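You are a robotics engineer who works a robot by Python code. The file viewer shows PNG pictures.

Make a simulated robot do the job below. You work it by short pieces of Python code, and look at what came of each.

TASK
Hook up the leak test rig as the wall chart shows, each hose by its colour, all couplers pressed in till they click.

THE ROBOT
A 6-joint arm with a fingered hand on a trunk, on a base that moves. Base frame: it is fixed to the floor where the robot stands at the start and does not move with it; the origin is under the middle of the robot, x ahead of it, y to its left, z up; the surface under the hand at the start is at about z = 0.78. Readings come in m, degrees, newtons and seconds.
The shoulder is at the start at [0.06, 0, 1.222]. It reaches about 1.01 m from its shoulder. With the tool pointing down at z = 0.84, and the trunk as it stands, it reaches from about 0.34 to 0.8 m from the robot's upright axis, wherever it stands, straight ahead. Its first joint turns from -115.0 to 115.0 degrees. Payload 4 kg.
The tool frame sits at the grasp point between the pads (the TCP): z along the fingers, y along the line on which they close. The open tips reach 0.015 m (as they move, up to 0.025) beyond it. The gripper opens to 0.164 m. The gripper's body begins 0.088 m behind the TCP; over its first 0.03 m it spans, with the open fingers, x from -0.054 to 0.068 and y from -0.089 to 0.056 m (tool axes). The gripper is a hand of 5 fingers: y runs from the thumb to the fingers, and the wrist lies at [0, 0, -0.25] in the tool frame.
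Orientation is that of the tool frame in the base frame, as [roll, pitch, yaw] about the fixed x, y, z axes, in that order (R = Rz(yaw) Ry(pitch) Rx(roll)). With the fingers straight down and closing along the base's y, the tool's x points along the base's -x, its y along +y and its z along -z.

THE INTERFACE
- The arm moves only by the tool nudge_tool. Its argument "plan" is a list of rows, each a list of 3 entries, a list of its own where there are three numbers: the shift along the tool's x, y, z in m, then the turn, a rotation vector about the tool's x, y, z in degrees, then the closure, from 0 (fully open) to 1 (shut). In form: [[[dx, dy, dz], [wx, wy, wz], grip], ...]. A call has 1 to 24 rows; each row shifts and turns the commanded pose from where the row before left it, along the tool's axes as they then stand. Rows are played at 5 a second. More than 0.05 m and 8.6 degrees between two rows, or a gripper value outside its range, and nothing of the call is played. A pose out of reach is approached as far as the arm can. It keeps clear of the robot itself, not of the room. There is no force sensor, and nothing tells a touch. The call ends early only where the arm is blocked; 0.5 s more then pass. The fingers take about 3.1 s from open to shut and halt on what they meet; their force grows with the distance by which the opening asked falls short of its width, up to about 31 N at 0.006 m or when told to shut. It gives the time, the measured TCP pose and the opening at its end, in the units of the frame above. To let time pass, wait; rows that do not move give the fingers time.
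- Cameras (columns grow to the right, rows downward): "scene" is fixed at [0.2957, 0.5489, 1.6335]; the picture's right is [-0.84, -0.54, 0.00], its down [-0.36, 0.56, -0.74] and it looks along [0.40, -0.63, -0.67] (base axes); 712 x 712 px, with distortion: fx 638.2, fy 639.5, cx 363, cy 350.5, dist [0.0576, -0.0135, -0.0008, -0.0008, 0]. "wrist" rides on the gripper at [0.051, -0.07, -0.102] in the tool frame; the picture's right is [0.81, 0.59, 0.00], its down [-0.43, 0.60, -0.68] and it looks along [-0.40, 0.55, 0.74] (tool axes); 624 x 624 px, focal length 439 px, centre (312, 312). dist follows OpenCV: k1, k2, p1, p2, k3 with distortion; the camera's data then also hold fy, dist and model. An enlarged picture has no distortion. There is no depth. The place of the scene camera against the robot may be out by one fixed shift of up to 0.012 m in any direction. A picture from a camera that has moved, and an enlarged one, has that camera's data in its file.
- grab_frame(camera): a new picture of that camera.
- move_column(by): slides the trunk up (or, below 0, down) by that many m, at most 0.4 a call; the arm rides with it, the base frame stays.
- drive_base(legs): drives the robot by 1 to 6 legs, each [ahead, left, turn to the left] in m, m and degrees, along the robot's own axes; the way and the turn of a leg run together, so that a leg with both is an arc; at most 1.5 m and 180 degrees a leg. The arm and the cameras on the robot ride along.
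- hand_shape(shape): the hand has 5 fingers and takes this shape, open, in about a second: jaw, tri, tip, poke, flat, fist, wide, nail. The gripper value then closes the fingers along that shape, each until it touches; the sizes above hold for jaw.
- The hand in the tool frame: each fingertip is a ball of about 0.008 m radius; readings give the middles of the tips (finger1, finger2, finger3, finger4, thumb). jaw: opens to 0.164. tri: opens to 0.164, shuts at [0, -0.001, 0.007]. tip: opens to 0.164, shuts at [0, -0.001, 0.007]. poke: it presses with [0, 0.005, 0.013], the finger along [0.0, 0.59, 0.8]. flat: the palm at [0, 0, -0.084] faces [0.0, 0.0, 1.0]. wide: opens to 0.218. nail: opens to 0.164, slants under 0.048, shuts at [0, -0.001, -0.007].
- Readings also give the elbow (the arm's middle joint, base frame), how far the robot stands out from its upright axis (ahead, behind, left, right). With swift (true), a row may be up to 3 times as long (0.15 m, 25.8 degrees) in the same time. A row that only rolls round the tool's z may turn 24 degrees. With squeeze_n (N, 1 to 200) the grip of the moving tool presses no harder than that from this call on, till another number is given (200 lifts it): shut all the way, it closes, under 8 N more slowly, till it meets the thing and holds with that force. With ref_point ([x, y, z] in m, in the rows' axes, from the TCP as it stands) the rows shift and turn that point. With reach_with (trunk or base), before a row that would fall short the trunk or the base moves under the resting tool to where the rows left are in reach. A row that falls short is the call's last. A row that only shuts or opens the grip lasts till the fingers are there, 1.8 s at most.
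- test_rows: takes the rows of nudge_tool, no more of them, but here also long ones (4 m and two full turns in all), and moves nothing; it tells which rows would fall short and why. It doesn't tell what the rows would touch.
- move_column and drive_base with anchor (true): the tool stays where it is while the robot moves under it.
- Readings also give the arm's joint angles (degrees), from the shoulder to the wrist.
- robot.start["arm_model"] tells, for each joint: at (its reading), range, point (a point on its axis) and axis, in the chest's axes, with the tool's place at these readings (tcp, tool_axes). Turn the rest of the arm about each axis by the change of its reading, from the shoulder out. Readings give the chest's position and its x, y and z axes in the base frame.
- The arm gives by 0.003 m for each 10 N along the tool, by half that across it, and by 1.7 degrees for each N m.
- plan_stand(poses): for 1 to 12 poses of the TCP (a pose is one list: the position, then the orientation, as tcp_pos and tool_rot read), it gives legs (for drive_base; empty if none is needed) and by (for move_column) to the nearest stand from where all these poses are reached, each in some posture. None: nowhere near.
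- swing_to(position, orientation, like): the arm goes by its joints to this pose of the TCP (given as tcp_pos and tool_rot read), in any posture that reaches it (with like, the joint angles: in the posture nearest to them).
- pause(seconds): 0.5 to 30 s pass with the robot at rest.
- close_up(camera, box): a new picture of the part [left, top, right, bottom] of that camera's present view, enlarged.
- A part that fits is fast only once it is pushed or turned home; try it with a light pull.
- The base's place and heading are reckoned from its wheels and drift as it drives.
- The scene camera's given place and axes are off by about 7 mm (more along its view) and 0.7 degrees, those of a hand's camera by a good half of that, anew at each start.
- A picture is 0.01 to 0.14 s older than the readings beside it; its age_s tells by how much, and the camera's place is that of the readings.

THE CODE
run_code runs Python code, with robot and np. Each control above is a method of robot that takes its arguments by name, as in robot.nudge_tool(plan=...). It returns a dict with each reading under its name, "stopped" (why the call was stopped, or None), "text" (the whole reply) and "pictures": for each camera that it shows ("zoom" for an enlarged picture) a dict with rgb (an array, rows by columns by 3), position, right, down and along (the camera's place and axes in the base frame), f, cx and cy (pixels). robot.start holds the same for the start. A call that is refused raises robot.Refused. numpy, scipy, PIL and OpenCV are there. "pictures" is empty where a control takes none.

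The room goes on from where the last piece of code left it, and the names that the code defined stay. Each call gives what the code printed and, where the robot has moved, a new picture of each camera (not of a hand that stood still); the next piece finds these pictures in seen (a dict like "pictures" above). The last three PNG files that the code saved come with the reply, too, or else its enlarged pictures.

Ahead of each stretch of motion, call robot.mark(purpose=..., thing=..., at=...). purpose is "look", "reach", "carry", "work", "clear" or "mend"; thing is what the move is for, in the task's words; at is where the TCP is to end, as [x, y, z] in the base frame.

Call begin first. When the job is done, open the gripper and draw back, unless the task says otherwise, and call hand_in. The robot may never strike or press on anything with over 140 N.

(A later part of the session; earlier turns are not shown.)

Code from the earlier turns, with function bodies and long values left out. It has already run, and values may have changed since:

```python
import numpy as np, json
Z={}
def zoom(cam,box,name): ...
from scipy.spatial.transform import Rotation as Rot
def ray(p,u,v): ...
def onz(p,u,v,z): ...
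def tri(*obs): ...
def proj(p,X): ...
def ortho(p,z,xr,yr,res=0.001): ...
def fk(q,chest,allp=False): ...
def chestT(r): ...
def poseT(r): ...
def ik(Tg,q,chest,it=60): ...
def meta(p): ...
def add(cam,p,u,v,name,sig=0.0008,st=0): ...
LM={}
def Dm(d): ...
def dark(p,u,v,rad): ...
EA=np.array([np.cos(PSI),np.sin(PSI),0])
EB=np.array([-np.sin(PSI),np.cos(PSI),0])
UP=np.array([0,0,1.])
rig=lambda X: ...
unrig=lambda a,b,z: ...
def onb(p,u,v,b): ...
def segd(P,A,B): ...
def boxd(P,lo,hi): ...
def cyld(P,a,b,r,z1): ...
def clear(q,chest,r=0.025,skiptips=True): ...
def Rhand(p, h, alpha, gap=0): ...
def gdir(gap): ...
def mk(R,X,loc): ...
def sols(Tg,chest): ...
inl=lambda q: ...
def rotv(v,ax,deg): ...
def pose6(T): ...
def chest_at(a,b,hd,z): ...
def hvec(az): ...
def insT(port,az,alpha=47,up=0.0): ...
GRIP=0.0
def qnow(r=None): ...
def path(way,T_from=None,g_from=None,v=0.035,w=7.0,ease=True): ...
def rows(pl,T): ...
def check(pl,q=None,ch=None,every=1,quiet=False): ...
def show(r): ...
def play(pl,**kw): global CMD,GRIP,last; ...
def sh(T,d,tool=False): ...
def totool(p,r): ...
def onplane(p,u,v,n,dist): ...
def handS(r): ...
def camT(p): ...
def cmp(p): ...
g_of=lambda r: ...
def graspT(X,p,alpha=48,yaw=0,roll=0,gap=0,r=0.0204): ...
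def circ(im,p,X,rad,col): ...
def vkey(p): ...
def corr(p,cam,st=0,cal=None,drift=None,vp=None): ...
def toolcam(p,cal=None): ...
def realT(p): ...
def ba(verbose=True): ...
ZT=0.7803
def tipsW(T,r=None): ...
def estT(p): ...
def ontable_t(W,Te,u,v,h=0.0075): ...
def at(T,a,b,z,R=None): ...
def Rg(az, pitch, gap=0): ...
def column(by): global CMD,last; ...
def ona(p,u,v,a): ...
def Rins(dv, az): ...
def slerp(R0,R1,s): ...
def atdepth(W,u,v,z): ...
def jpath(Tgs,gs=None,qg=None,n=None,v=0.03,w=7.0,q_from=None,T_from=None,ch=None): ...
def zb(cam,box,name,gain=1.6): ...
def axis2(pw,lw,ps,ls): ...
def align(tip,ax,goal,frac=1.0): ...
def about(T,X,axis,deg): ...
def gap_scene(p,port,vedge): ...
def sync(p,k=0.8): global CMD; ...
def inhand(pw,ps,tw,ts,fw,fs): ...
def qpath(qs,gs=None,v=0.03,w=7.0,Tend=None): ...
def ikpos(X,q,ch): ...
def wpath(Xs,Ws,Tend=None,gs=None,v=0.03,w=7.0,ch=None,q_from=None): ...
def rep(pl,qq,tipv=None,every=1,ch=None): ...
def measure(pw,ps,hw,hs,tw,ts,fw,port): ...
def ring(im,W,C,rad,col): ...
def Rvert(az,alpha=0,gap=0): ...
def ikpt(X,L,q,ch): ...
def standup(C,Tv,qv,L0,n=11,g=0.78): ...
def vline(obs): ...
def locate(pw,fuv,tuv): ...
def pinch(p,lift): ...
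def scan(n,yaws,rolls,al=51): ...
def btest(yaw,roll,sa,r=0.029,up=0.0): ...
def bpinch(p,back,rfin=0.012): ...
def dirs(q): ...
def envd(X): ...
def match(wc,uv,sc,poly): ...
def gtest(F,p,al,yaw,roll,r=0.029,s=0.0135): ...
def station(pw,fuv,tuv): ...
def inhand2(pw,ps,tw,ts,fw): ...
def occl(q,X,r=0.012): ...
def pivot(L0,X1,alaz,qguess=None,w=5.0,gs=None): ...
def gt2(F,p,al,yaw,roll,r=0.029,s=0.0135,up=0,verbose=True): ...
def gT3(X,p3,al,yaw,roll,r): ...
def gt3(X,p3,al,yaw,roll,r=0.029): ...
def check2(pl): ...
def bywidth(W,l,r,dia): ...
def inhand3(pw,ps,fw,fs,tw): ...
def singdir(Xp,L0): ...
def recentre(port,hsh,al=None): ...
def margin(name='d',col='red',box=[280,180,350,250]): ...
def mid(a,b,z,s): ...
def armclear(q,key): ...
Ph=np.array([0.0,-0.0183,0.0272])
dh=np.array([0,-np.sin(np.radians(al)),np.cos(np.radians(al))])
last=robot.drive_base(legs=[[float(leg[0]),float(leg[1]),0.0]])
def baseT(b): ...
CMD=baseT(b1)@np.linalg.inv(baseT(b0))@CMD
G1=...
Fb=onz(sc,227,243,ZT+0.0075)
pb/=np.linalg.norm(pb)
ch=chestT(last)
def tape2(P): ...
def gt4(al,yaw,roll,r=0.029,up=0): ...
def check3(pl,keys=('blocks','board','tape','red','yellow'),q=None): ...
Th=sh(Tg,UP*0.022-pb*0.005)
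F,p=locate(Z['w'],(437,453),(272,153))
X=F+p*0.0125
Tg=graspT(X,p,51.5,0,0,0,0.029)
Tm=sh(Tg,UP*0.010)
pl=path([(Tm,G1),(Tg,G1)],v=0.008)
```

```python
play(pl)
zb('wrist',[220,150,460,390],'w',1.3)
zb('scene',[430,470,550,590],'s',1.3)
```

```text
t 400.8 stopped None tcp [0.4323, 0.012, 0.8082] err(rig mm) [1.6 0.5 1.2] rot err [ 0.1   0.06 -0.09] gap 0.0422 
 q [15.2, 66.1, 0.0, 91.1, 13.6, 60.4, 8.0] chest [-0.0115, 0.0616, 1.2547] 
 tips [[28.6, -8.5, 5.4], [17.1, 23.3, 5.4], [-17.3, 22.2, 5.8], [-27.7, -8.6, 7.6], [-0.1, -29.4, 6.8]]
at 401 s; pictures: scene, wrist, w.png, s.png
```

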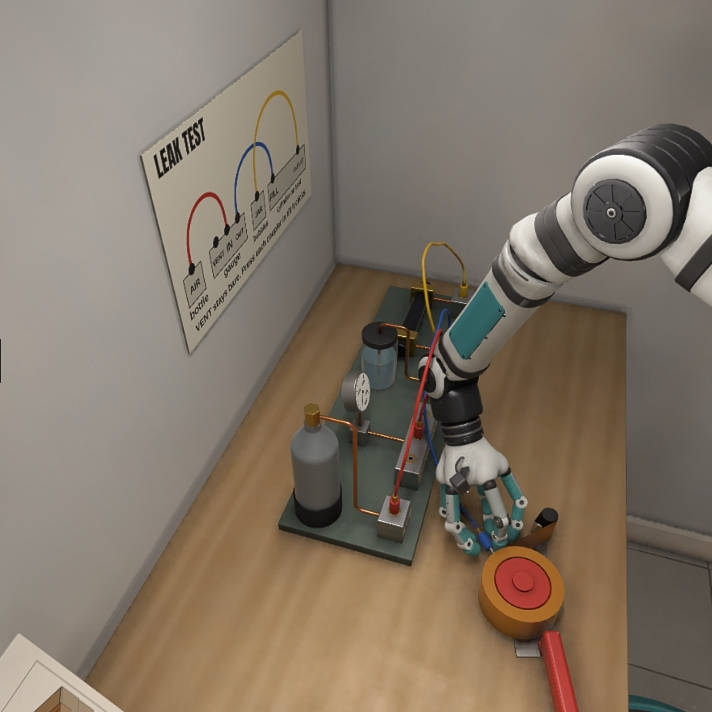

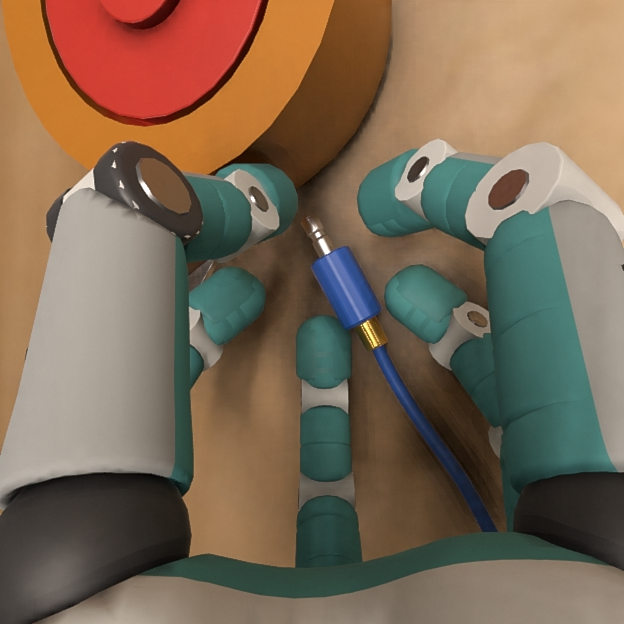

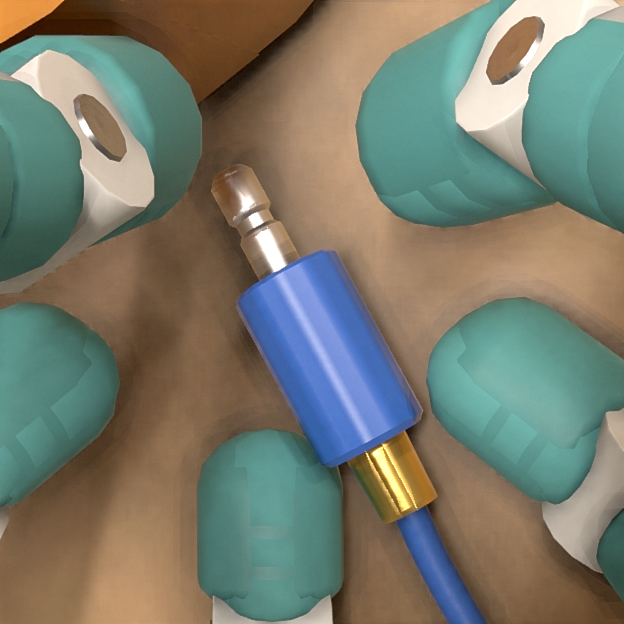

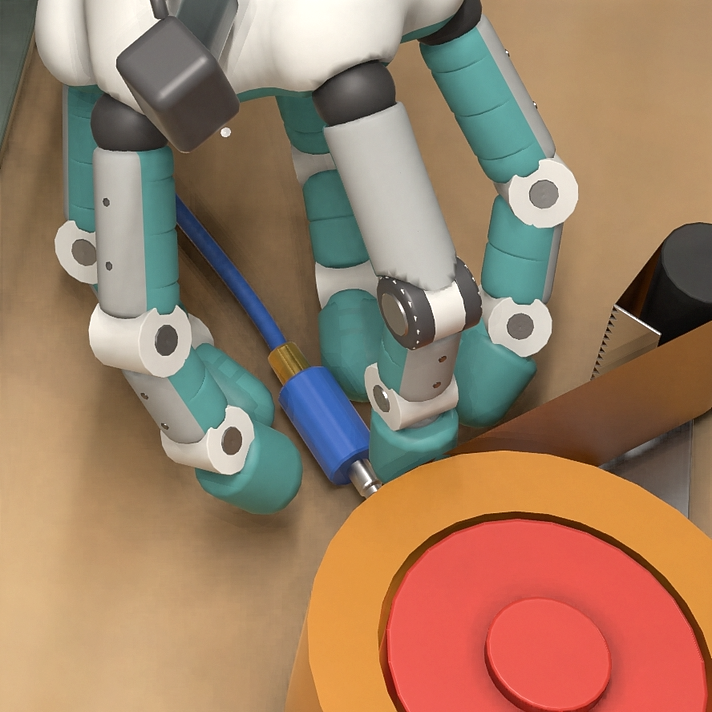

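```python
station(Z['w'],(412,513),(228,170))
print(tipsW(estT(Z['w'])))
```

```text
F [-0.0015  0.0337 -0.0007] P [-0.002  -0.0079  0.0324] len 0.0532 s 0.0125 side 0.0014 below axis -0.0019
[[ 0.4341 -0.0821  0.8094]
 [ 0.4414 -0.1085  0.7895]
 [ 0.4144 -0.1299  0.7898]
 [ 0.3901 -0.1173  0.8076]
 [ 0.401  -0.0875  0.8212]]
at 401 s; pictures: none, as the robot has not moved
```

```python
CMD=sh(CMD,-CMD[:3,0]*0.0) 
Tp=CMD.copy()
dx=-CMD[:3,0]*0.001
g=g_of(0.012); back=-0.0005
play([(sh(Tp,dx*0.5-UP*0.0006-p*back),GRIP),(sh(Tp,dx-UP*0.0018-p*(back+0.001)),g_of(0.0245)),(sh(Tp,dx-UP*0.0034-p*(back+0.0025)),g_of(0.0205)),(sh(Tp,dx-UP*0.0036-p*(back+0.003)),g_of(0.0165)),(sh(Tp,dx-UP*0.001-p*(back+0.003)),g)],squeeze_n=8)
robot.mark(purpose='carry',thing='second blue coupler to OUT',at=(LM['OUT']+UP*0.05).tolist())
Tc=CMD.copy()
play([(sh(Tc,UP*0.004),g),(sh(Tc,UP*0.012-EB*0.001),g),(sh(Tc,UP*0.02-EB*0.003),g)])
zb('wrist',[220,150,460,390],'w',1.3)
zb('scene',[430,470,550,590],'s',1.3)
```

```text
t 407.1 stopped None tcp [0.4328, 0.0101, 0.8051] err(rig mm) [ 0.7  1.1 -0.9] rot err [ 0.1   0.06 -0.09] gap 0.0251 
 q [15.4, 66.6, 0.0, 90.6, 13.5, 60.5, 7.9] chest [-0.0114, 0.0616, 1.2546] 
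 tips [[11.3, -4.2, 2.2], [13.6, 10.5, 4.2], [-12.5, 10.6, 3.6], [-10.5, -3.9, 2.7], [-0.5, -13.7, 2.8]]
t 408.2 stopped None tcp [0.4359, 0.0069, 0.8255] err(rig mm) [ 2.8  0.2 -0.5] rot err [ 0.1   0.06 -0.09] gap 0.0251 
 q [15.6, 63.8, 0.0, 92.1, 13.2, 61.7, 8.1] chest [-0.0115, 0.0615, 1.2546] 
 tips [[11.3, -4.2, 2.2], [13.6, 10.5, 4.2], [-12.5, 10.6, 3.6], [-10.5, -3.9, 2.7], [-0.5, -13.7, 2.8]]
at 408 s; pictures: scene, wrist, w.png, s.png
```

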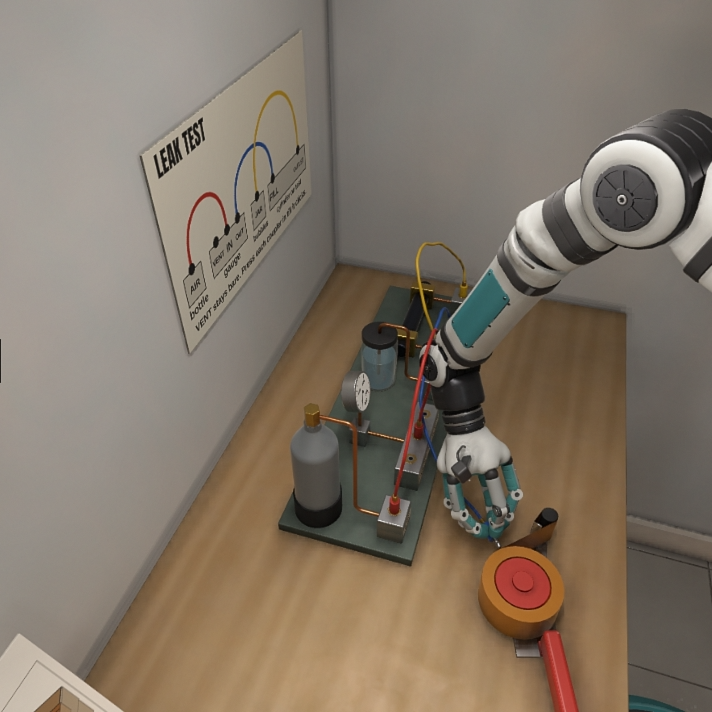

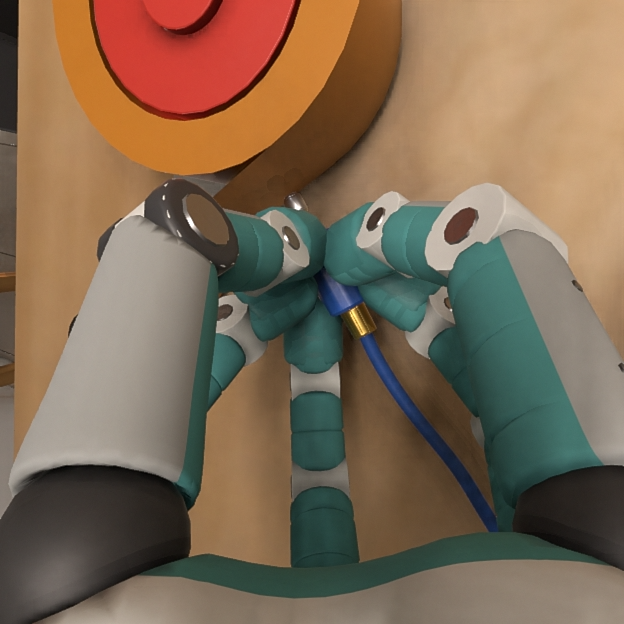

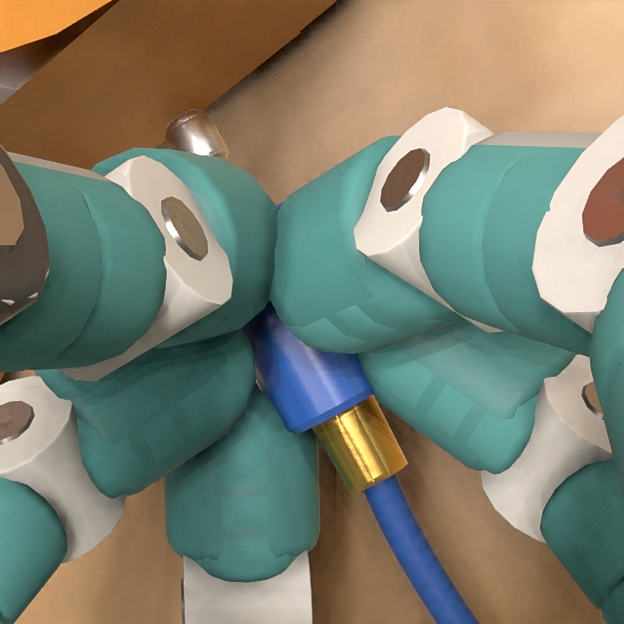

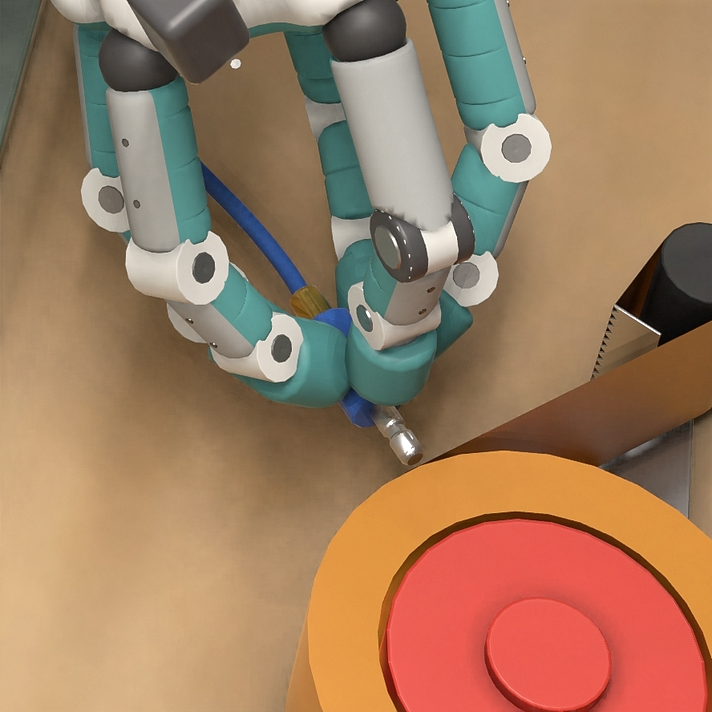

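```python
Tc=CMD.copy()
play([(sh(Tc,UP*0.005-EB*0.001),GRIP),(sh(Tc,UP*0.011-EB*0.003-EA*0.001),GRIP)],squeeze_n=12)
zb('wrist',[220,150,460,390],'w',1.3)
zb('scene',[430,470,550,590],'s',1.3)
```

```text
t 409.2 stopped None tcp [0.4339, 0.0026, 0.8368] err(rig mm) [ 0.7 -0.4 -0.2] rot err [ 0.1   0.06 -0.09] gap 0.0262 
 q [16.0, 62.3, 0.0, 93.0, 12.8, 62.3, 8.1] chest [-0.0114, 0.0615, 1.2546] 
 tips [[10.1, -3.7, 1.0], [14.1, 9.8, 2.6], [-13.7, 8.7, 2.7], [-9.5, -2.9, 0.8], [0.0, -12.2, 1.7]]
at 410 s; pictures: scene, wrist, w.png, s.png
```

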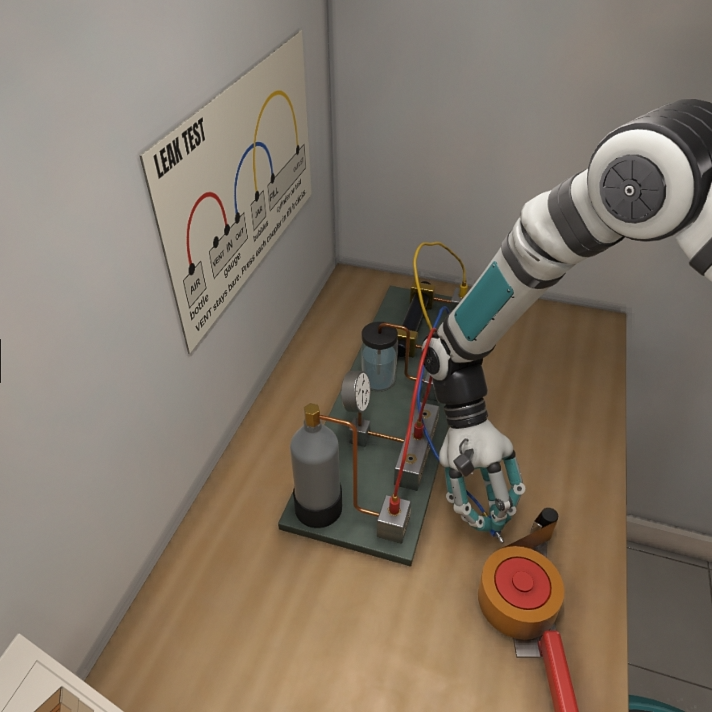

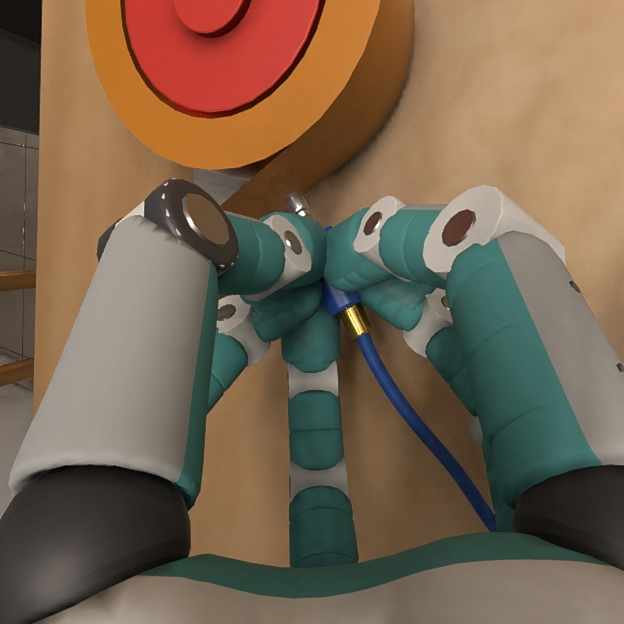

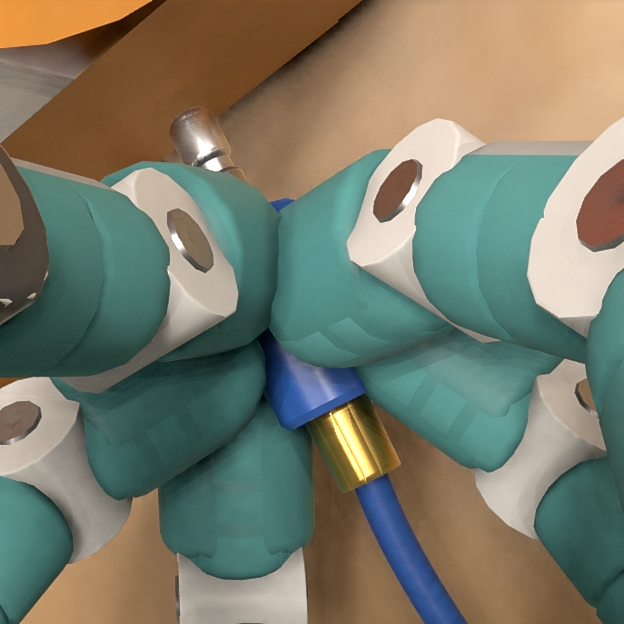

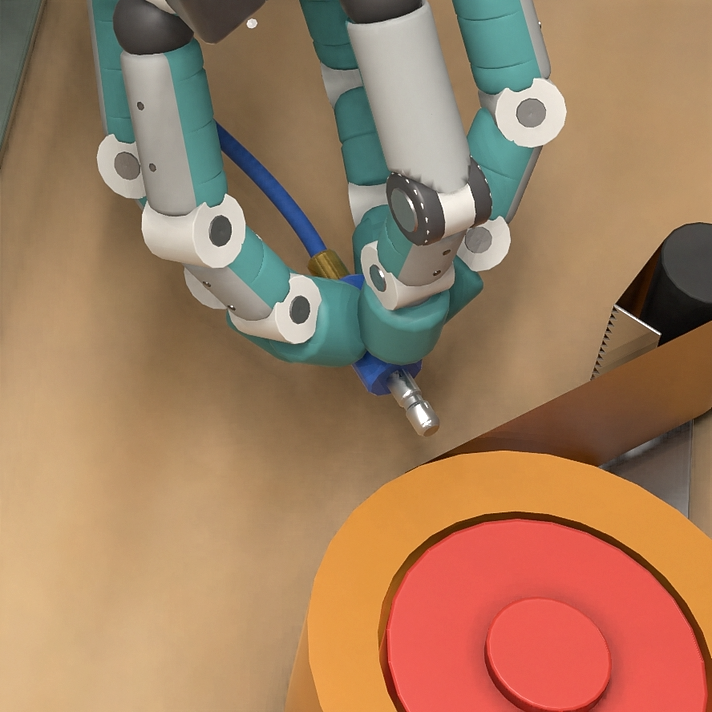

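```python
tt,dv=inhand2(Z['w'],Z['s'],(188,112),(430,429),(371,480))
inhand3(Z['w'],Z['s'],(371,480),(318,258),(188,112))
print(Ph,dh)
print(rig(CMD[:3,:3]@dv), rig(CMD[:3,:3]@tt+CMD[:3,3]))
```

```text
tip [-0.0002 -0.019   0.0297] [0.0, 0.0] ferrule [-0.0001  0.0202 -0.006 ] disc -0.0001100145017119275 dir [-0.001 -0.739  0.674] alpha 47.62033513588013
x=0: [ 0.     -0.0193  0.0292] [ 0.      0.0199 -0.0063] 0.0528455790105316 47.75670038147798
ferrule by both [-0.0015  0.0237 -0.0023] [0.0004, 0.0004]
-0.002 [-0.002 -0.017  0.035] [-0.002   0.0238 -0.0021] 0.0551 47.8
-0.001 [-0.001  -0.0181  0.0321] [-0.001   0.0218 -0.0042] 0.054 47.8
0 [ 0.     -0.0193  0.0292] [ 0.      0.0199 -0.0063] 0.0528 47.8
[ 0.     -0.0183  0.0272] [ 0.     -0.7716  0.6361]
[-0.6437  0.7623 -0.0677] [ 0.3952 -0.0923  0.8255]
at 410 s; pictures: none, as the robot has not moved
```

```python
Ph=np.array([-0.0002,-0.0191,0.0295]); dh=np.array([0,-np.sin(np.radians(47.8)),np.cos(np.radians(47.8))])
ch=chestT(last)
LM['OUTc']=LM['OUT']-0.0016*EA-0.002*EB
print(rig(LM['FILLc']-LM['FILL']))
_envd2=envd
def envd(X):
    D=_envd2(X); P=np.c_[X@EA,X@EB,X[:,2]]
    D['INc']=np.minimum(cyld(P,0.5545,-0.2375,0.0075,0.869),cyld(P,0.5545,-0.2375,0.004,0.879)); return D
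for az in (-5,5,12):
    Te=mk(Rins(dh,az),LM['OUTc']+UP*0.024,Ph); q,e=ik(Te,[32,54,119,-48,-45,7],ch,100); print(az,np.round(q),e)
    check3([(Te,GRIP),(sh(Te,-UP*0.032),GRIP)],keys=('blocks','board','red','yellow','INc','gauge'),q=q)
print(singdir(LM['OUTc']+UP*0.025,np.array([0,0.0093,0.0027])))
```

```text
[-0.0016 -0.002   0.    ]
-5 [ 34.  52. 111. -71. -40.  23.] 4.19781329969144e-06
0 [ 0.545 -0.288  0.901] [ 34  52 111 -71 -40  23]  {'blocks': (0.035, 16), 'board': (0.08, 17), 'red': (0.012, 6), 'yellow': (0.052, 14), 'INc': (0.03, 1), 'gauge': (0.083, 4)}
1 [ 0.545 -0.288  0.869] [ 34  57 108 -68 -40  19]  {'blocks': (0.003, 16), 'board': (0.048, 17), 'red': (0.011, 6), 'yellow': (0.051, 14), 'INc': (0.019, 1), 'gauge': (0.083, 4)}
5 [ 31.  50. 115. -53. -38.  16.] 7.377262090512109e-09
0 [ 0.545 -0.287  0.901] [ 31  50 115 -53 -38  16]  {'blocks': (0.035, 16), 'board': (0.08, 17), 'red': (0.009, 6), 'yellow': (0.062, 10), 'INc': (0.025, 1), 'gauge': (0.082, 4)}
1 [ 0.545 -0.287  0.869] [ 31  55 113 -51 -39  13]  {'blocks': (0.003, 16), 'board': (0.048, 17), 'red': (0.007, 6), 'yellow': (0.056, 10), 'INc': (0.013, 1), 'gauge': (0.082, 4)}
12 [ 28.  49. 118. -40. -37.  11.] 1.1901039381640635e-08
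0 [ 0.546 -0.286  0.901] [ 28  49 118 -40 -37  11]  {'blocks': (0.035, 16), 'board': (0.08, 17), 'red': (0.008, 6), 'yellow': (0.065, 10), 'INc': (0.022, 1), 'gauge': (0.081, 4)}
1 [ 0.546 -0.286  0.869] [ 28  55 115 -38 -39   9]  {'blocks': (0.003, 16), 'board': (0.048, 17), 'red': (0.005, 6), 'yellow': (0.059, 10), 'INc': (0.008, 1), 'gauge': (0.081, 4)}
[(np.float64(0.12204639680980212), np.float64(23.0), 34), (np.float64(0.9178417127884063), np.float64(23.0), 36), (np.float64(0.9976611519375105), np.float64(23.0), 32)]
at 410 s; pictures: none, as the robot has not moved
```

```python
Te=mk(Rins(dh,8),LM['OUTc']+UP*0.024,Ph); qe,e=ik(Te,[32,54,119,-48,-45,7],ch,100); print(np.round(qe,1))
Xs=[unrig(0.428,-0.155,0.862),unrig(0.452,-0.205,0.892),unrig(0.487,-0.252,0.912),unrig(0.522,-0.278,0.913),Te[:3,3]]
Ws=[np.array([8,40,9.]),np.array([-2,12,12.]),np.array([-20,-18,15.]),np.array([-39,-33,14.]),qe[3:]]
pl,qq=wpath(Xs,Ws,Tend=Te,v=0.016,w=5.0)
def pinrep(pl):
    for i,(T,g) in enumerate(pl):
        d=rig(T[:3,:3]@dh); ht=-(np.array([0,0,1.])-dh[2]*dh); ht/=np.linalg.norm(ht); hh=rig(T[:3,:3]@ht); xx=rig(T[:3,0])
        tip=rig(T[:3,:3]@Ph+T[:3,3]); fe=tip-d*0.052; toF=np.array([0.556,-0.476,0.879])-fe
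        print(i,'tip',np.round(tip,3),'pitch %.0f'%np.degrees(np.arcsin(-d[2])),'plane az %.0f'%np.degrees(np.arctan2(abs(xx[0]),xx[1]*np.sign(xx[0]))),'x.z %.2f'%xx[2],'toFILL az %.0f dist %.3f'%(np.degrees(np.arctan2(-toF[1],toF[0])),np.linalg.norm(toF)))
pinrep(pl)
check3(pl,keys=('blocks','tape','red','yellow','INc'))
```

```text
[ 29.7  49.8 116.5 -47.7 -37.7  13.6]
0 tip [ 0.397 -0.097  0.827] pitch 6 plane az 50 x.z 0.00 toFILL az 70 dist 0.365
1 tip [ 0.399 -0.106  0.83 ] pitch 11 plane az 50 x.z 0.00 toFILL az 70 dist 0.355
2 tip [ 0.403 -0.116  0.833] pitch 16 plane az 49 x.z 0.01 toFILL az 69 dist 0.346
3 tip [ 0.406 -0.126  0.837] pitch 21 plane az 48 x.z 0.01 toFILL az 69 dist 0.336
4 tip [ 0.41  -0.136  0.84 ] pitch 25 plane az 48 x.z 0.01 toFILL az 69 dist 0.326
5 tip [ 0.415 -0.147  0.843] pitch 30 plane az 47 x.z 0.01 toFILL az 70 dist 0.316
6 tip [ 0.42  -0.158  0.847] pitch 35 plane az 46 x.z 0.01 toFILL az 70 dist 0.306
7 tip [ 0.426 -0.169  0.852] pitch 40 plane az 45 x.z 0.01 toFILL az 70 dist 0.296
8 tip [ 0.433 -0.181  0.856] pitch 45 plane az 44 x.z 0.01 toFILL az 70 dist 0.286
9 tip [ 0.44  -0.192  0.859] pitch 49 plane az 43 x.z 0.02 toFILL az 71 dist 0.277
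10 tip [ 0.447 -0.203  0.863] pitch 54 plane az 41 x.z 0.02 toFILL az 71 dist 0.268
11 tip [ 0.455 -0.214  0.867] pitch 58 plane az 40 x.z 0.03 toFILL az 72 dist 0.259
12 tip [ 0.463 -0.225  0.871] pitch 63 plane az 38 x.z 0.04 toFILL az 72 dist 0.250
13 tip [ 0.472 -0.235  0.874] pitch 67 plane az 36 x.z 0.04 toFILL az 73 dist 0.242
14 tip [ 0.481 -0.245  0.876] pitch 71 plane az 33 x.z 0.05 toFILL az 74 dist 0.234
15 tip [ 0.491 -0.254  0.877] pitch 75 plane az 30 x.z 0.05 toFILL az 76 dist 0.225
16 tip [ 0.501 -0.262  0.878] pitch 78 plane az 26 x.z 0.05 toFILL az 77 dist 0.218
17 tip [ 0.511 -0.27   0.878] pitch 81 plane az 22 x.z 0.04 toFILL az 79 dist 0.211
18 tip [ 0.522 -0.276  0.878] pitch 84 plane az 18 x.z 0.03 toFILL az 81 dist 0.205
19 tip [ 0.534 -0.281  0.878] pitch 87 plane az 14 x.z 0.02 toFILL az 84 dist 0.201
20 tip [ 0.548 -0.286  0.871] pitch 89 plane az 10 x.z 0.01 toFILL az 88 dist 0.195
21 tip [ 0.554 -0.288  0.867] pitch 90 plane az 8 x.z 0.00 toFILL az 89 dist 0.192
0 [ 0.418 -0.122  0.84 ] [16 61 95 12 60  8]  {'blocks': (0.048, 6), 'tape': (0.025, 17), 'red': (-0.016, 23), 'yellow': (0.131, 23), 'INc': (0.069, 20)}
1 [ 0.42  -0.13   0.846] [16 57 98 11 55  9]  {'blocks': (0.047, 6), 'tape': (0.03, 17), 'red': (-0.007, 23), 'yellow': (0.144, 23), 'INc': (0.073, 20)}
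2 [ 0.422 -0.139  0.851] [ 16  54 102  10  50   9]  {'blocks': (0.048, 6), 'tape': (0.037, 17), 'red': (0.0, 23), 'yellow': (0.159, 23), 'INc': (0.077, 20)}
3 [ 0.425 -0.147  0.857] [ 16  51 105   9  45   9]  {'blocks': (0.052, 6), 'tape': (0.043, 17), 'red': (0.008, 23), 'yellow': (0.174, 23), 'INc': (0.079, 6)}
4 [ 0.428 -0.156  0.863] [ 16  49 108   8  39   9]  {'blocks': (0.057, 6), 'tape': (0.05, 17), 'red': (0.017, 23), 'yellow': (0.18, 20), 'INc': (0.075, 6)}
5 [ 0.432 -0.165  0.868] [ 16  46 111   6  34   9]  {'blocks': (0.063, 6), 'tape': (0.057, 17), 'red': (0.028, 23), 'yellow': (0.18, 20), 'INc': (0.073, 6)}
6 [ 0.436 -0.174  0.874] [ 16  44 114   5  29  10]  {'blocks': (0.07, 6), 'tape': (0.062, 17), 'red': (0.035, 22), 'yellow': (0.176, 10), 'INc': (0.071, 6)}
7 [ 0.44  -0.184  0.88 ] [ 16  42 116   3  24  11]  {'blocks': (0.074, 5), 'tape': (0.069, 17), 'red': (0.04, 22), 'yellow': (0.169, 10), 'INc': (0.07, 6)}
8 [ 0.445 -0.193  0.886] [ 16  40 118   1  19  11]  {'blocks': (0.075, 5), 'tape': (0.074, 18), 'red': (0.045, 22), 'yellow': (0.161, 10), 'INc': (0.071, 6)}
9 [ 0.451 -0.203  0.891] [ 17  39 121  -1  13  12]  {'blocks': (0.077, 5), 'tape': (0.077, 18), 'red': (0.043, 6), 'yellow': (0.154, 10), 'INc': (0.073, 6)}
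10 [ 0.456 -0.212  0.896] [ 17  38 122  -4   8  12]  {'blocks': (0.075, 4), 'tape': (0.08, 18), 'red': (0.037, 6), 'yellow': (0.148, 10), 'INc': (0.07, 5)}
11 [ 0.462 -0.221  0.9  ] [ 18  37 124  -7   2  13]  {'blocks': (0.074, 4), 'tape': (0.085, 18), 'red': (0.032, 6), 'yellow': (0.142, 10), 'INc': (0.067, 5)}
12 [ 0.468 -0.23   0.905] [ 19  37 126 -10  -4  14]  {'blocks': (0.073, 4), 'tape': (0.09, 18), 'red': (0.028, 6), 'yellow': (0.136, 10), 'INc': (0.065, 4)}
13 [ 0.475 -0.239  0.909] [ 20  37 127 -14  -9  15]  {'blocks': (0.072, 4), 'tape': (0.097, 18), 'red': (0.024, 6), 'yellow': (0.13, 10), 'INc': (0.06, 4)}
14 [ 0.482 -0.247  0.911] [ 21  38 127 -18 -15  15]  {'blocks': (0.07, 0), 'tape': (0.102, 24), 'red': (0.021, 6), 'yellow': (0.122, 10), 'INc': (0.056, 4)}
15 [ 0.49  -0.255  0.912] [ 23  39 127 -22 -20  15]  {'blocks': (0.065, 0), 'tape': (0.095, 24), 'red': (0.017, 6), 'yellow': (0.114, 10), 'INc': (0.051, 4)}
16 [ 0.499 -0.263  0.913] [ 24  40 126 -27 -24  15]  {'blocks': (0.062, 0), 'tape': (0.089, 24), 'red': (0.015, 6), 'yellow': (0.105, 10), 'INc': (0.047, 0)}
17 [ 0.507 -0.269  0.913] [ 26  42 125 -31 -28  14]  {'blocks': (0.058, 16), 'tape': (0.085, 24), 'red': (0.013, 6), 'yellow': (0.096, 9), 'INc': (0.042, 0)}
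18 [ 0.516 -0.275  0.913] [ 27  44 123 -36 -31  14]  {'blocks': (0.053, 16), 'tape': (0.083, 24), 'red': (0.011, 6), 'yellow': (0.087, 10), 'INc': (0.039, 0)}
19 [ 0.527 -0.28   0.912] [ 28  46 121 -41 -34  14]  {'blocks': (0.049, 16), 'tape': (0.083, 24), 'red': (0.009, 6), 'yellow': (0.078, 10), 'INc': (0.035, 0)}
20 [ 0.539 -0.284  0.905] [ 29  48 118 -46 -37  14]  {'blocks': (0.04, 16), 'tape': (0.084, 24), 'red': (0.008, 6), 'yellow': (0.068, 10), 'INc': (0.029, 1)}
21 [ 0.545 -0.286  0.901] [ 30  50 116 -48 -38  14]  {'blocks': (0.035, 16), 'tape': (0.086, 24), 'red': (0.009, 6), 'yellow': (0.063, 10), 'INc': (0.024, 1)}
at 410 s; pictures: none, as the robot has not moved
```

```python
PLc=pl
play(PLc[:14])
zb('wrist',[220,150,460,390],'w',1.3)
zb('scene',[350,260,570,480],'s',1.3)
```

```text
t 415.4 stopped None tcp [0.5241, -0.095, 0.9085] err(rig mm) [ 2.4  1.8 -0.2] rot err [0.26 0.02 0.19] gap 0.0263 
 q [19.6, 37.2, 0.0, 126.7, -13.6, -9.3, 15.0] chest [-0.0112, 0.0618, 1.2544] 
 tips [[9.6, -2.7, 0.2], [14.1, 9.8, 2.6], [-13.7, 8.7, 2.7], [-9.2, -2.8, -0.1], [0.0, -12.2, 1.7]]
at 416 s; pictures: scene, wrist, w.png, s.png
```

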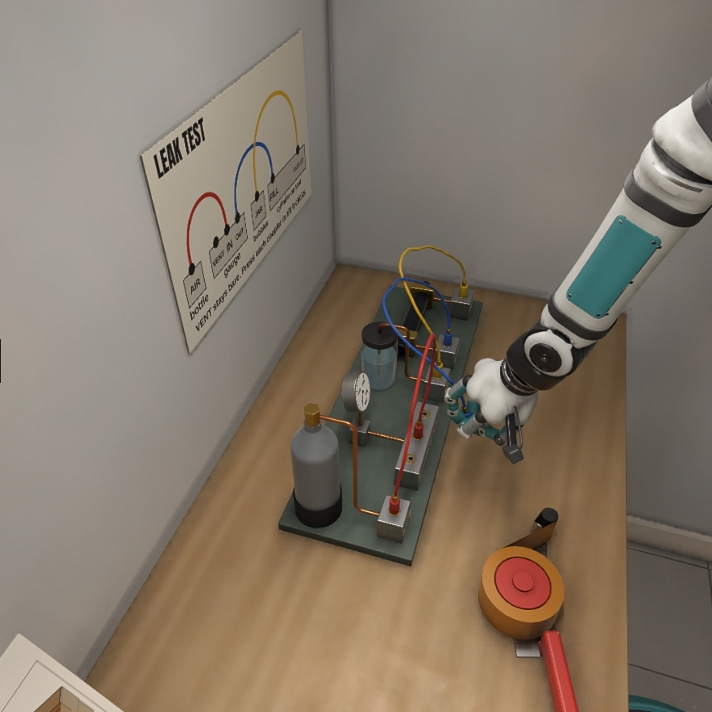

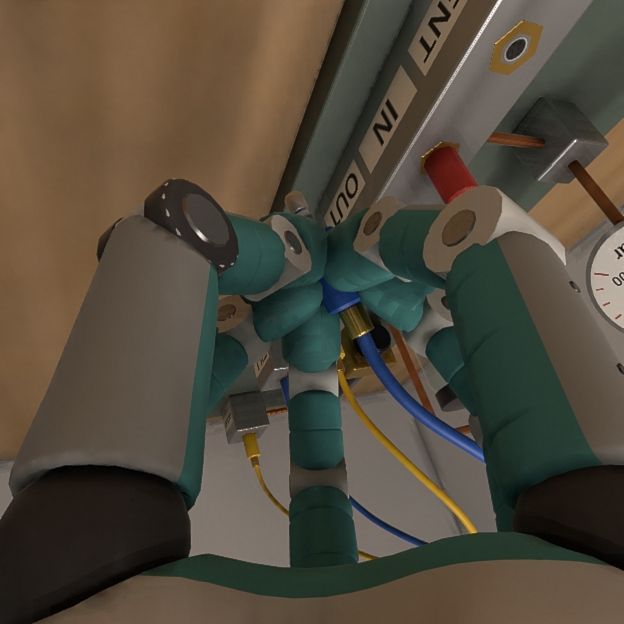

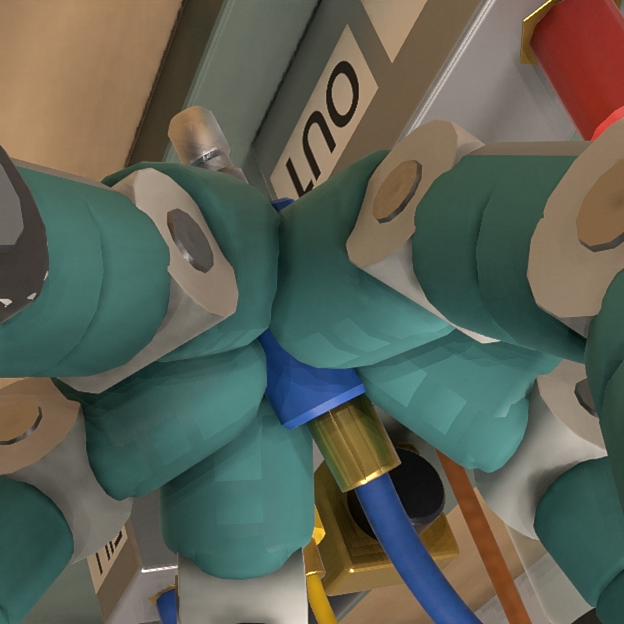

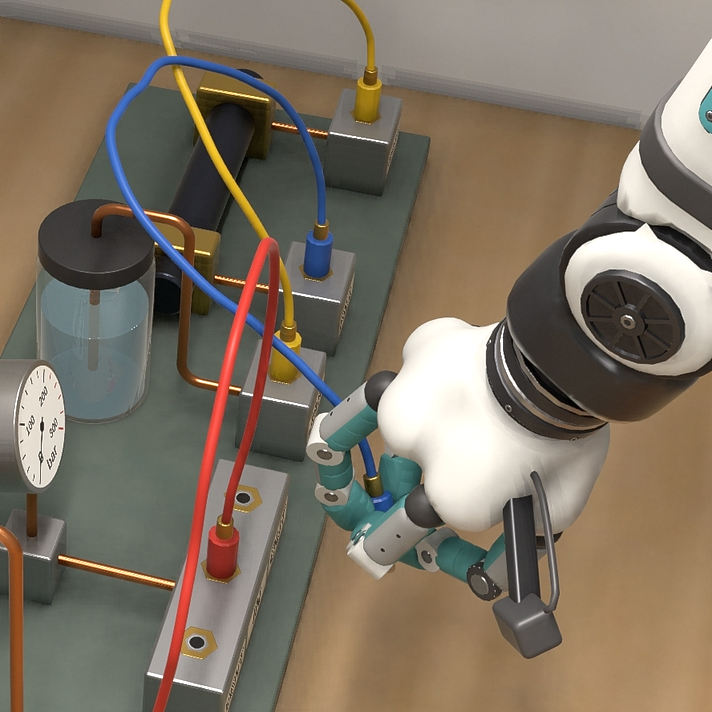

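```python
play(PLc[14:])
zb('wrist',[230,100,370,240],'w',1.3)
pp=proj(corr(seen['scene'],'scene'),LM['OUT']+UP*0.015); print(pp)
zb('scene',[395,375,465,445],'s',1.3)
zb('wrist',[220,150,460,390],'w2',1.3)
```

```text
t 420.5 stopped None tcp [0.6038, -0.1223, 0.9007] err(rig mm) [ 0.6  1.1 -0.2] rot err [-0.3  -0.11  0.37] gap 0.0231 
 q [29.7, 49.8, 0.0, 116.7, -47.4, -38.0, 13.7] chest [-0.0112, 0.0614, 1.2544] 
 tips [[8.9, -2.9, 1.1], [12.6, 9.0, 4.1], [-12.5, 9.0, 4.2], [-8.6, -3.7, 1.3], [0.7, -10.9, 3.0]]
[425.3142 407.5483]
at 422 s; pictures: scene, wrist, w.png, s.png, w2.png
```

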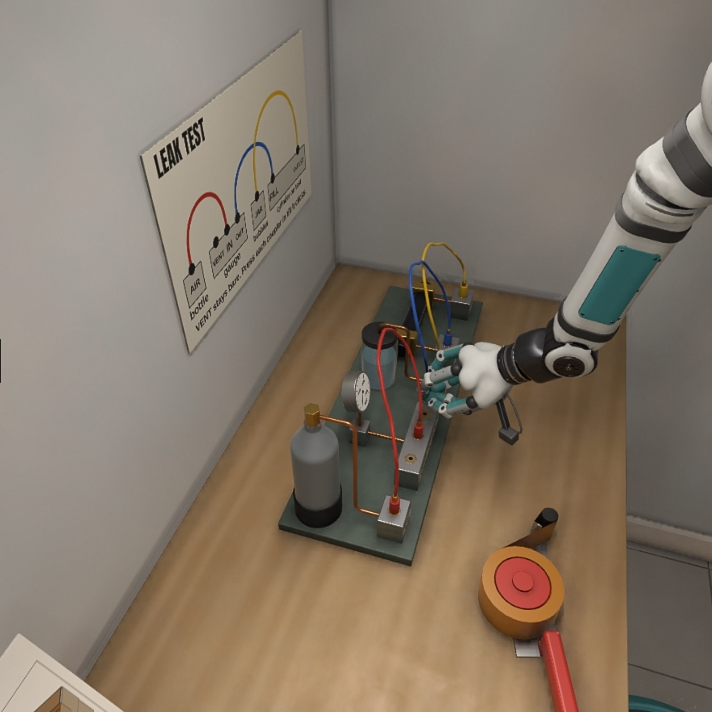

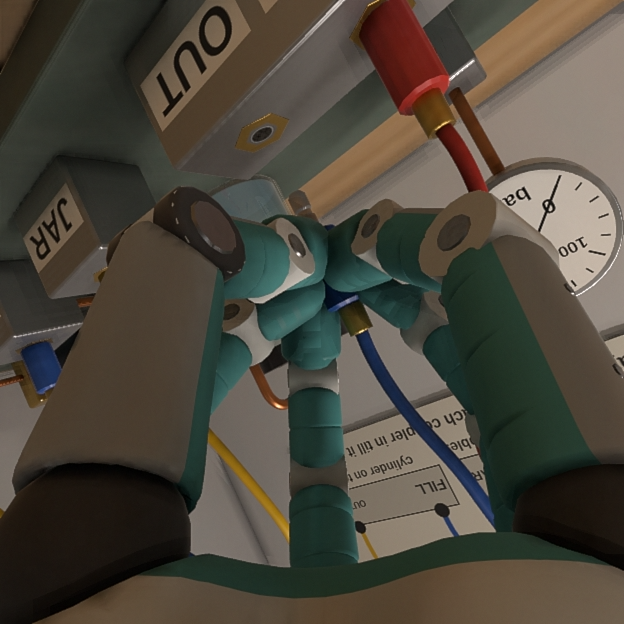

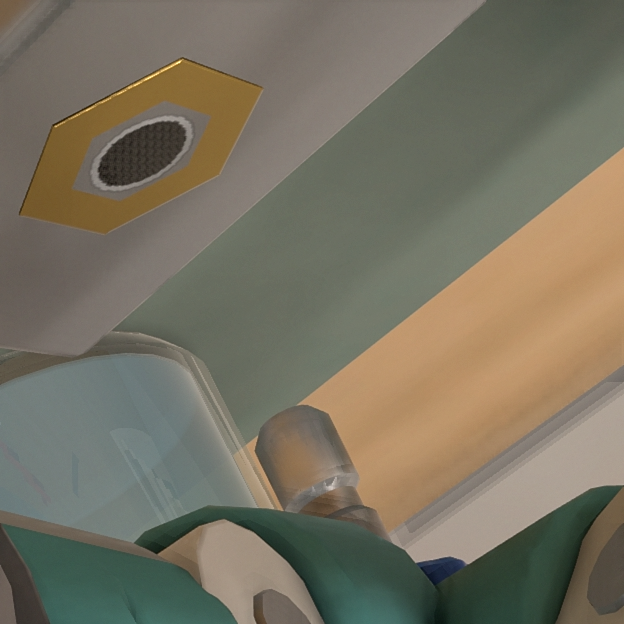

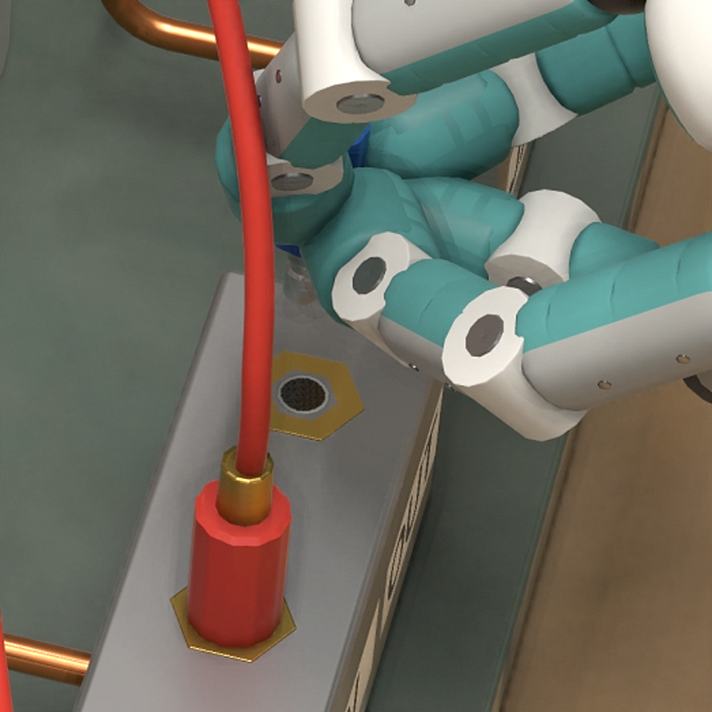

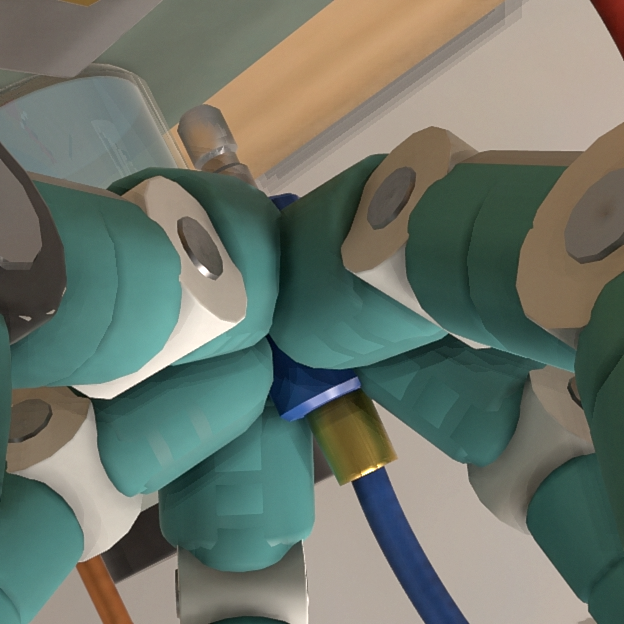

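```python
zb('scene',[410,393,440,423],'s',1.7)
zb('wrist',[230,100,370,240],'w',1.5)
zb('wrist',[220,150,460,390],'w2',1.5)
print(robot.grab_frame(camera='wrist')['text'][:600])
```

```text
taken
at 427 s; pictures: s.png, w.png, w2.png
```

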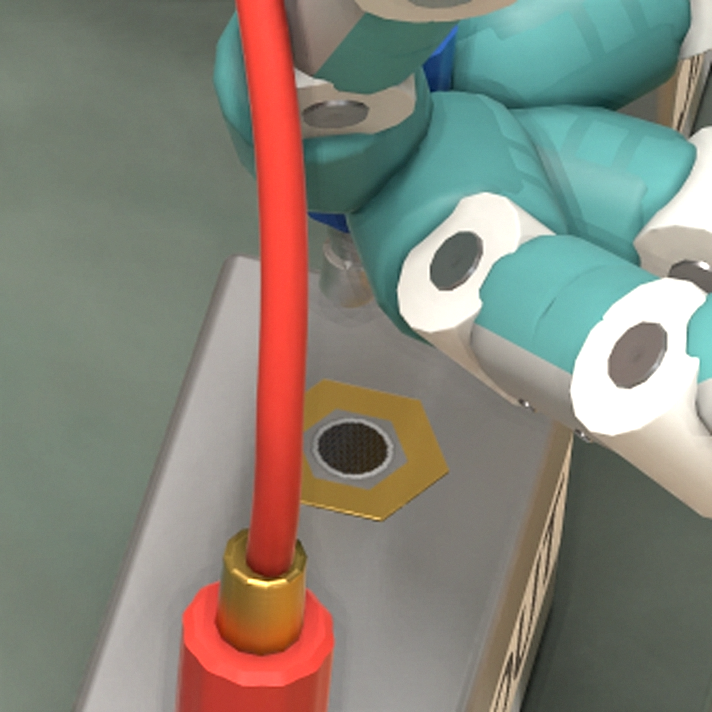

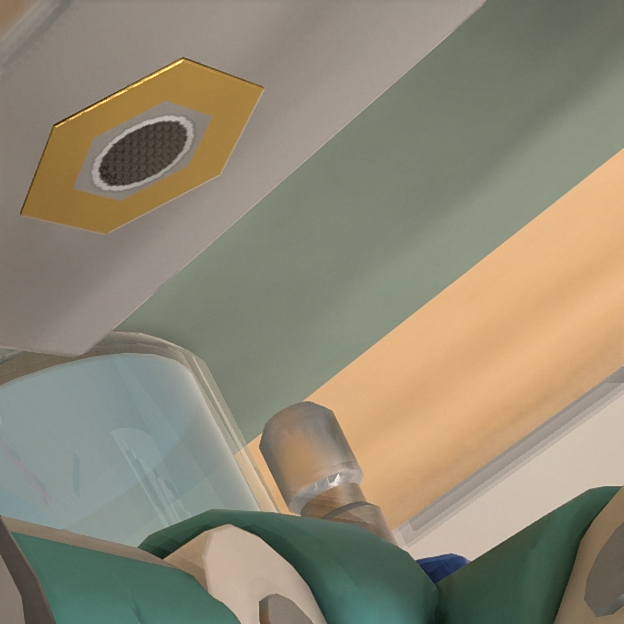

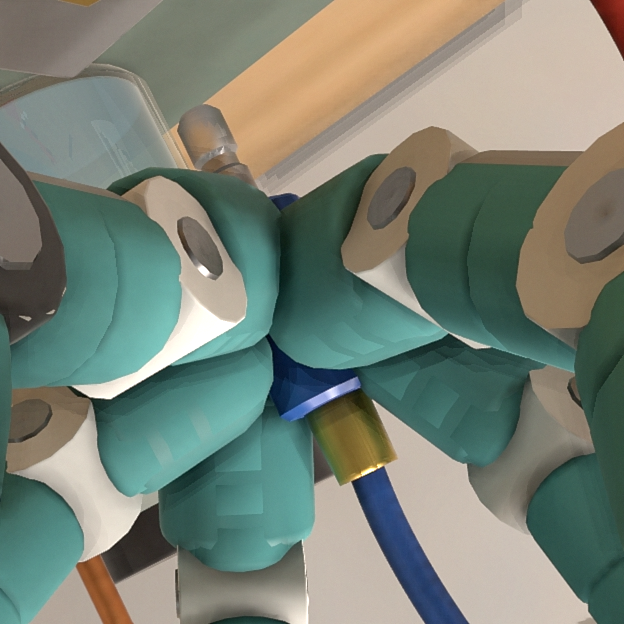

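```python
hole,tip,tt=measure(Z['w'],Z['s'],(143,153),(353,448),(289,412),(347,289),None,'OUT')
W=toolcam(Z['w2'])
for x in (-0.002,-0.001,0,0.001):
    a_=onplane(W,197,109,np.array([1.,0,0]),x); b_=onplane(W,368,474,np.array([1.,0,0]),x); print(x,np.round(a_,4),np.round(b_,4),round(np.linalg.norm(a_-b_),4),np.degrees(np.arctan2(b_[1]-a_[1],a_[2]-b_[2])).round(1))
o,d=ray(W,368,474); 
for s_ in np.arange(0.135,0.146,0.002):
    f_=o+d*s_; v=tt-f_; print(round(s_,3),np.round(f_,4),round(np.linalg.norm(v),4),np.round(v/np.linalg.norm(v),3))
```

```text
hole [ 0.5558 -0.2874  0.8425] [0.001, 0.001] LM [ 0.5559 -0.2858  0.843 ] tip [ 0.5581 -0.2875  0.8657] [0.0007, 0.0007] diff mm [ 2.2524 -0.1671 23.1607]
tip in tool [ 0.0001 -0.0179  0.0331]
-0.002 [-0.002  -0.0152  0.0387] [-0.002   0.0231 -0.0015] 0.0555 43.7
-0.001 [-0.001  -0.0164  0.0357] [-0.001   0.0212 -0.0036] 0.0544 43.7
0 [ 0.     -0.0175  0.0327] [ 0.      0.0192 -0.0058] 0.0533 43.7
0.001 [ 0.001  -0.0187  0.0298] [ 0.001   0.0173 -0.0079] 0.0521 43.7
0.135 [ 0.0028  0.0138 -0.0119] 0.0551 [-0.049 -0.575  0.817]
0.137 [ 0.0022  0.015  -0.0105] 0.0547 [-0.037 -0.602  0.797]
0.139 [ 0.0015  0.0163 -0.0091] 0.0543 [-0.025 -0.629  0.777]
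0.141 [ 0.0009  0.0176 -0.0077] 0.0541 [-0.013 -0.656  0.755]
0.143 [ 0.0002  0.0188 -0.0063] 0.0539 [-0.001 -0.682  0.731]
0.145 [-0.0004  0.0201 -0.0048] 0.0537 [ 0.011 -0.707  0.707]
at 427 s; pictures: none, as the robot has not moved
```

```python
dh=np.array([0,-np.sin(np.radians(43.7)),np.cos(np.radians(43.7))]); Ph=tt.copy()
Rr=realT(Z['w'])[:3,:3]; ax=Rr@dh; print('axis',rig(ax))
Ta=align(tip,ax,hole+UP*0.003,0.8)
print(rig(Ta[:3,3]-CMD[:3,3])*1000)
Tm=Ta.copy(); Tm[:3,3]+=UP*0.008
pl=path([(Tm,GRIP),(Ta,GRIP)],v=0.007)
check3(pl,keys=('blocks','red','INc'))
robot.mark(purpose='work',thing='second blue coupler into OUT',at=(LM['OUT']+UP*0.022).tolist())
play(pl)
zb('scene',[410,393,440,423],'s',1.7)
zb('wrist',[260,150,340,230],'w',1.5)
zb('wrist',[220,150,460,390],'w2',1.5)
```

```text
axis [ 0.0776 -0.0066 -0.997 ]
[ -0.0378  -0.0201 -19.437 ]
0 [ 0.545 -0.286  0.898] [ 29  50 116 -48 -36  14]  {'blocks': (0.032, 16), 'red': (0.008, 6), 'INc': (0.022, 1)}
1 [ 0.545 -0.286  0.891] [ 29  50 115 -49 -34  15]  {'blocks': (0.026, 16), 'red': (0.008, 6), 'INc': (0.018, 1)}
2 [ 0.545 -0.286  0.885] [ 29  51 115 -48 -34  15]  {'blocks': (0.019, 16), 'red': (0.007, 6), 'INc': (0.016, 1)}
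3 [ 0.545 -0.286  0.881] [ 29  52 114 -48 -34  15]  {'blocks': (0.016, 16), 'red': (0.007, 6), 'INc': (0.015, 1)}
t 428.0 stopped None tcp [0.6032, -0.1214, 0.8798] err(rig mm) [ 0.3  2.1 -1.7] rot err [-0.17  0.04 -0.05] gap 0.0212 
 q [28.7, 51.5, 0.0, 114.5, -48.0, -34.0, 14.5] chest [-0.011, 0.0614, 1.2544] 
 tips [[8.9, -2.9, 1.1], [12.6, 9.0, 4.1], [-12.5, 7.8, 4.0], [-8.3, -3.1, 0.7], [0.7, -10.9, 3.0]]
at 430 s; pictures: scene, wrist, s.png, w.png, w2.png
```

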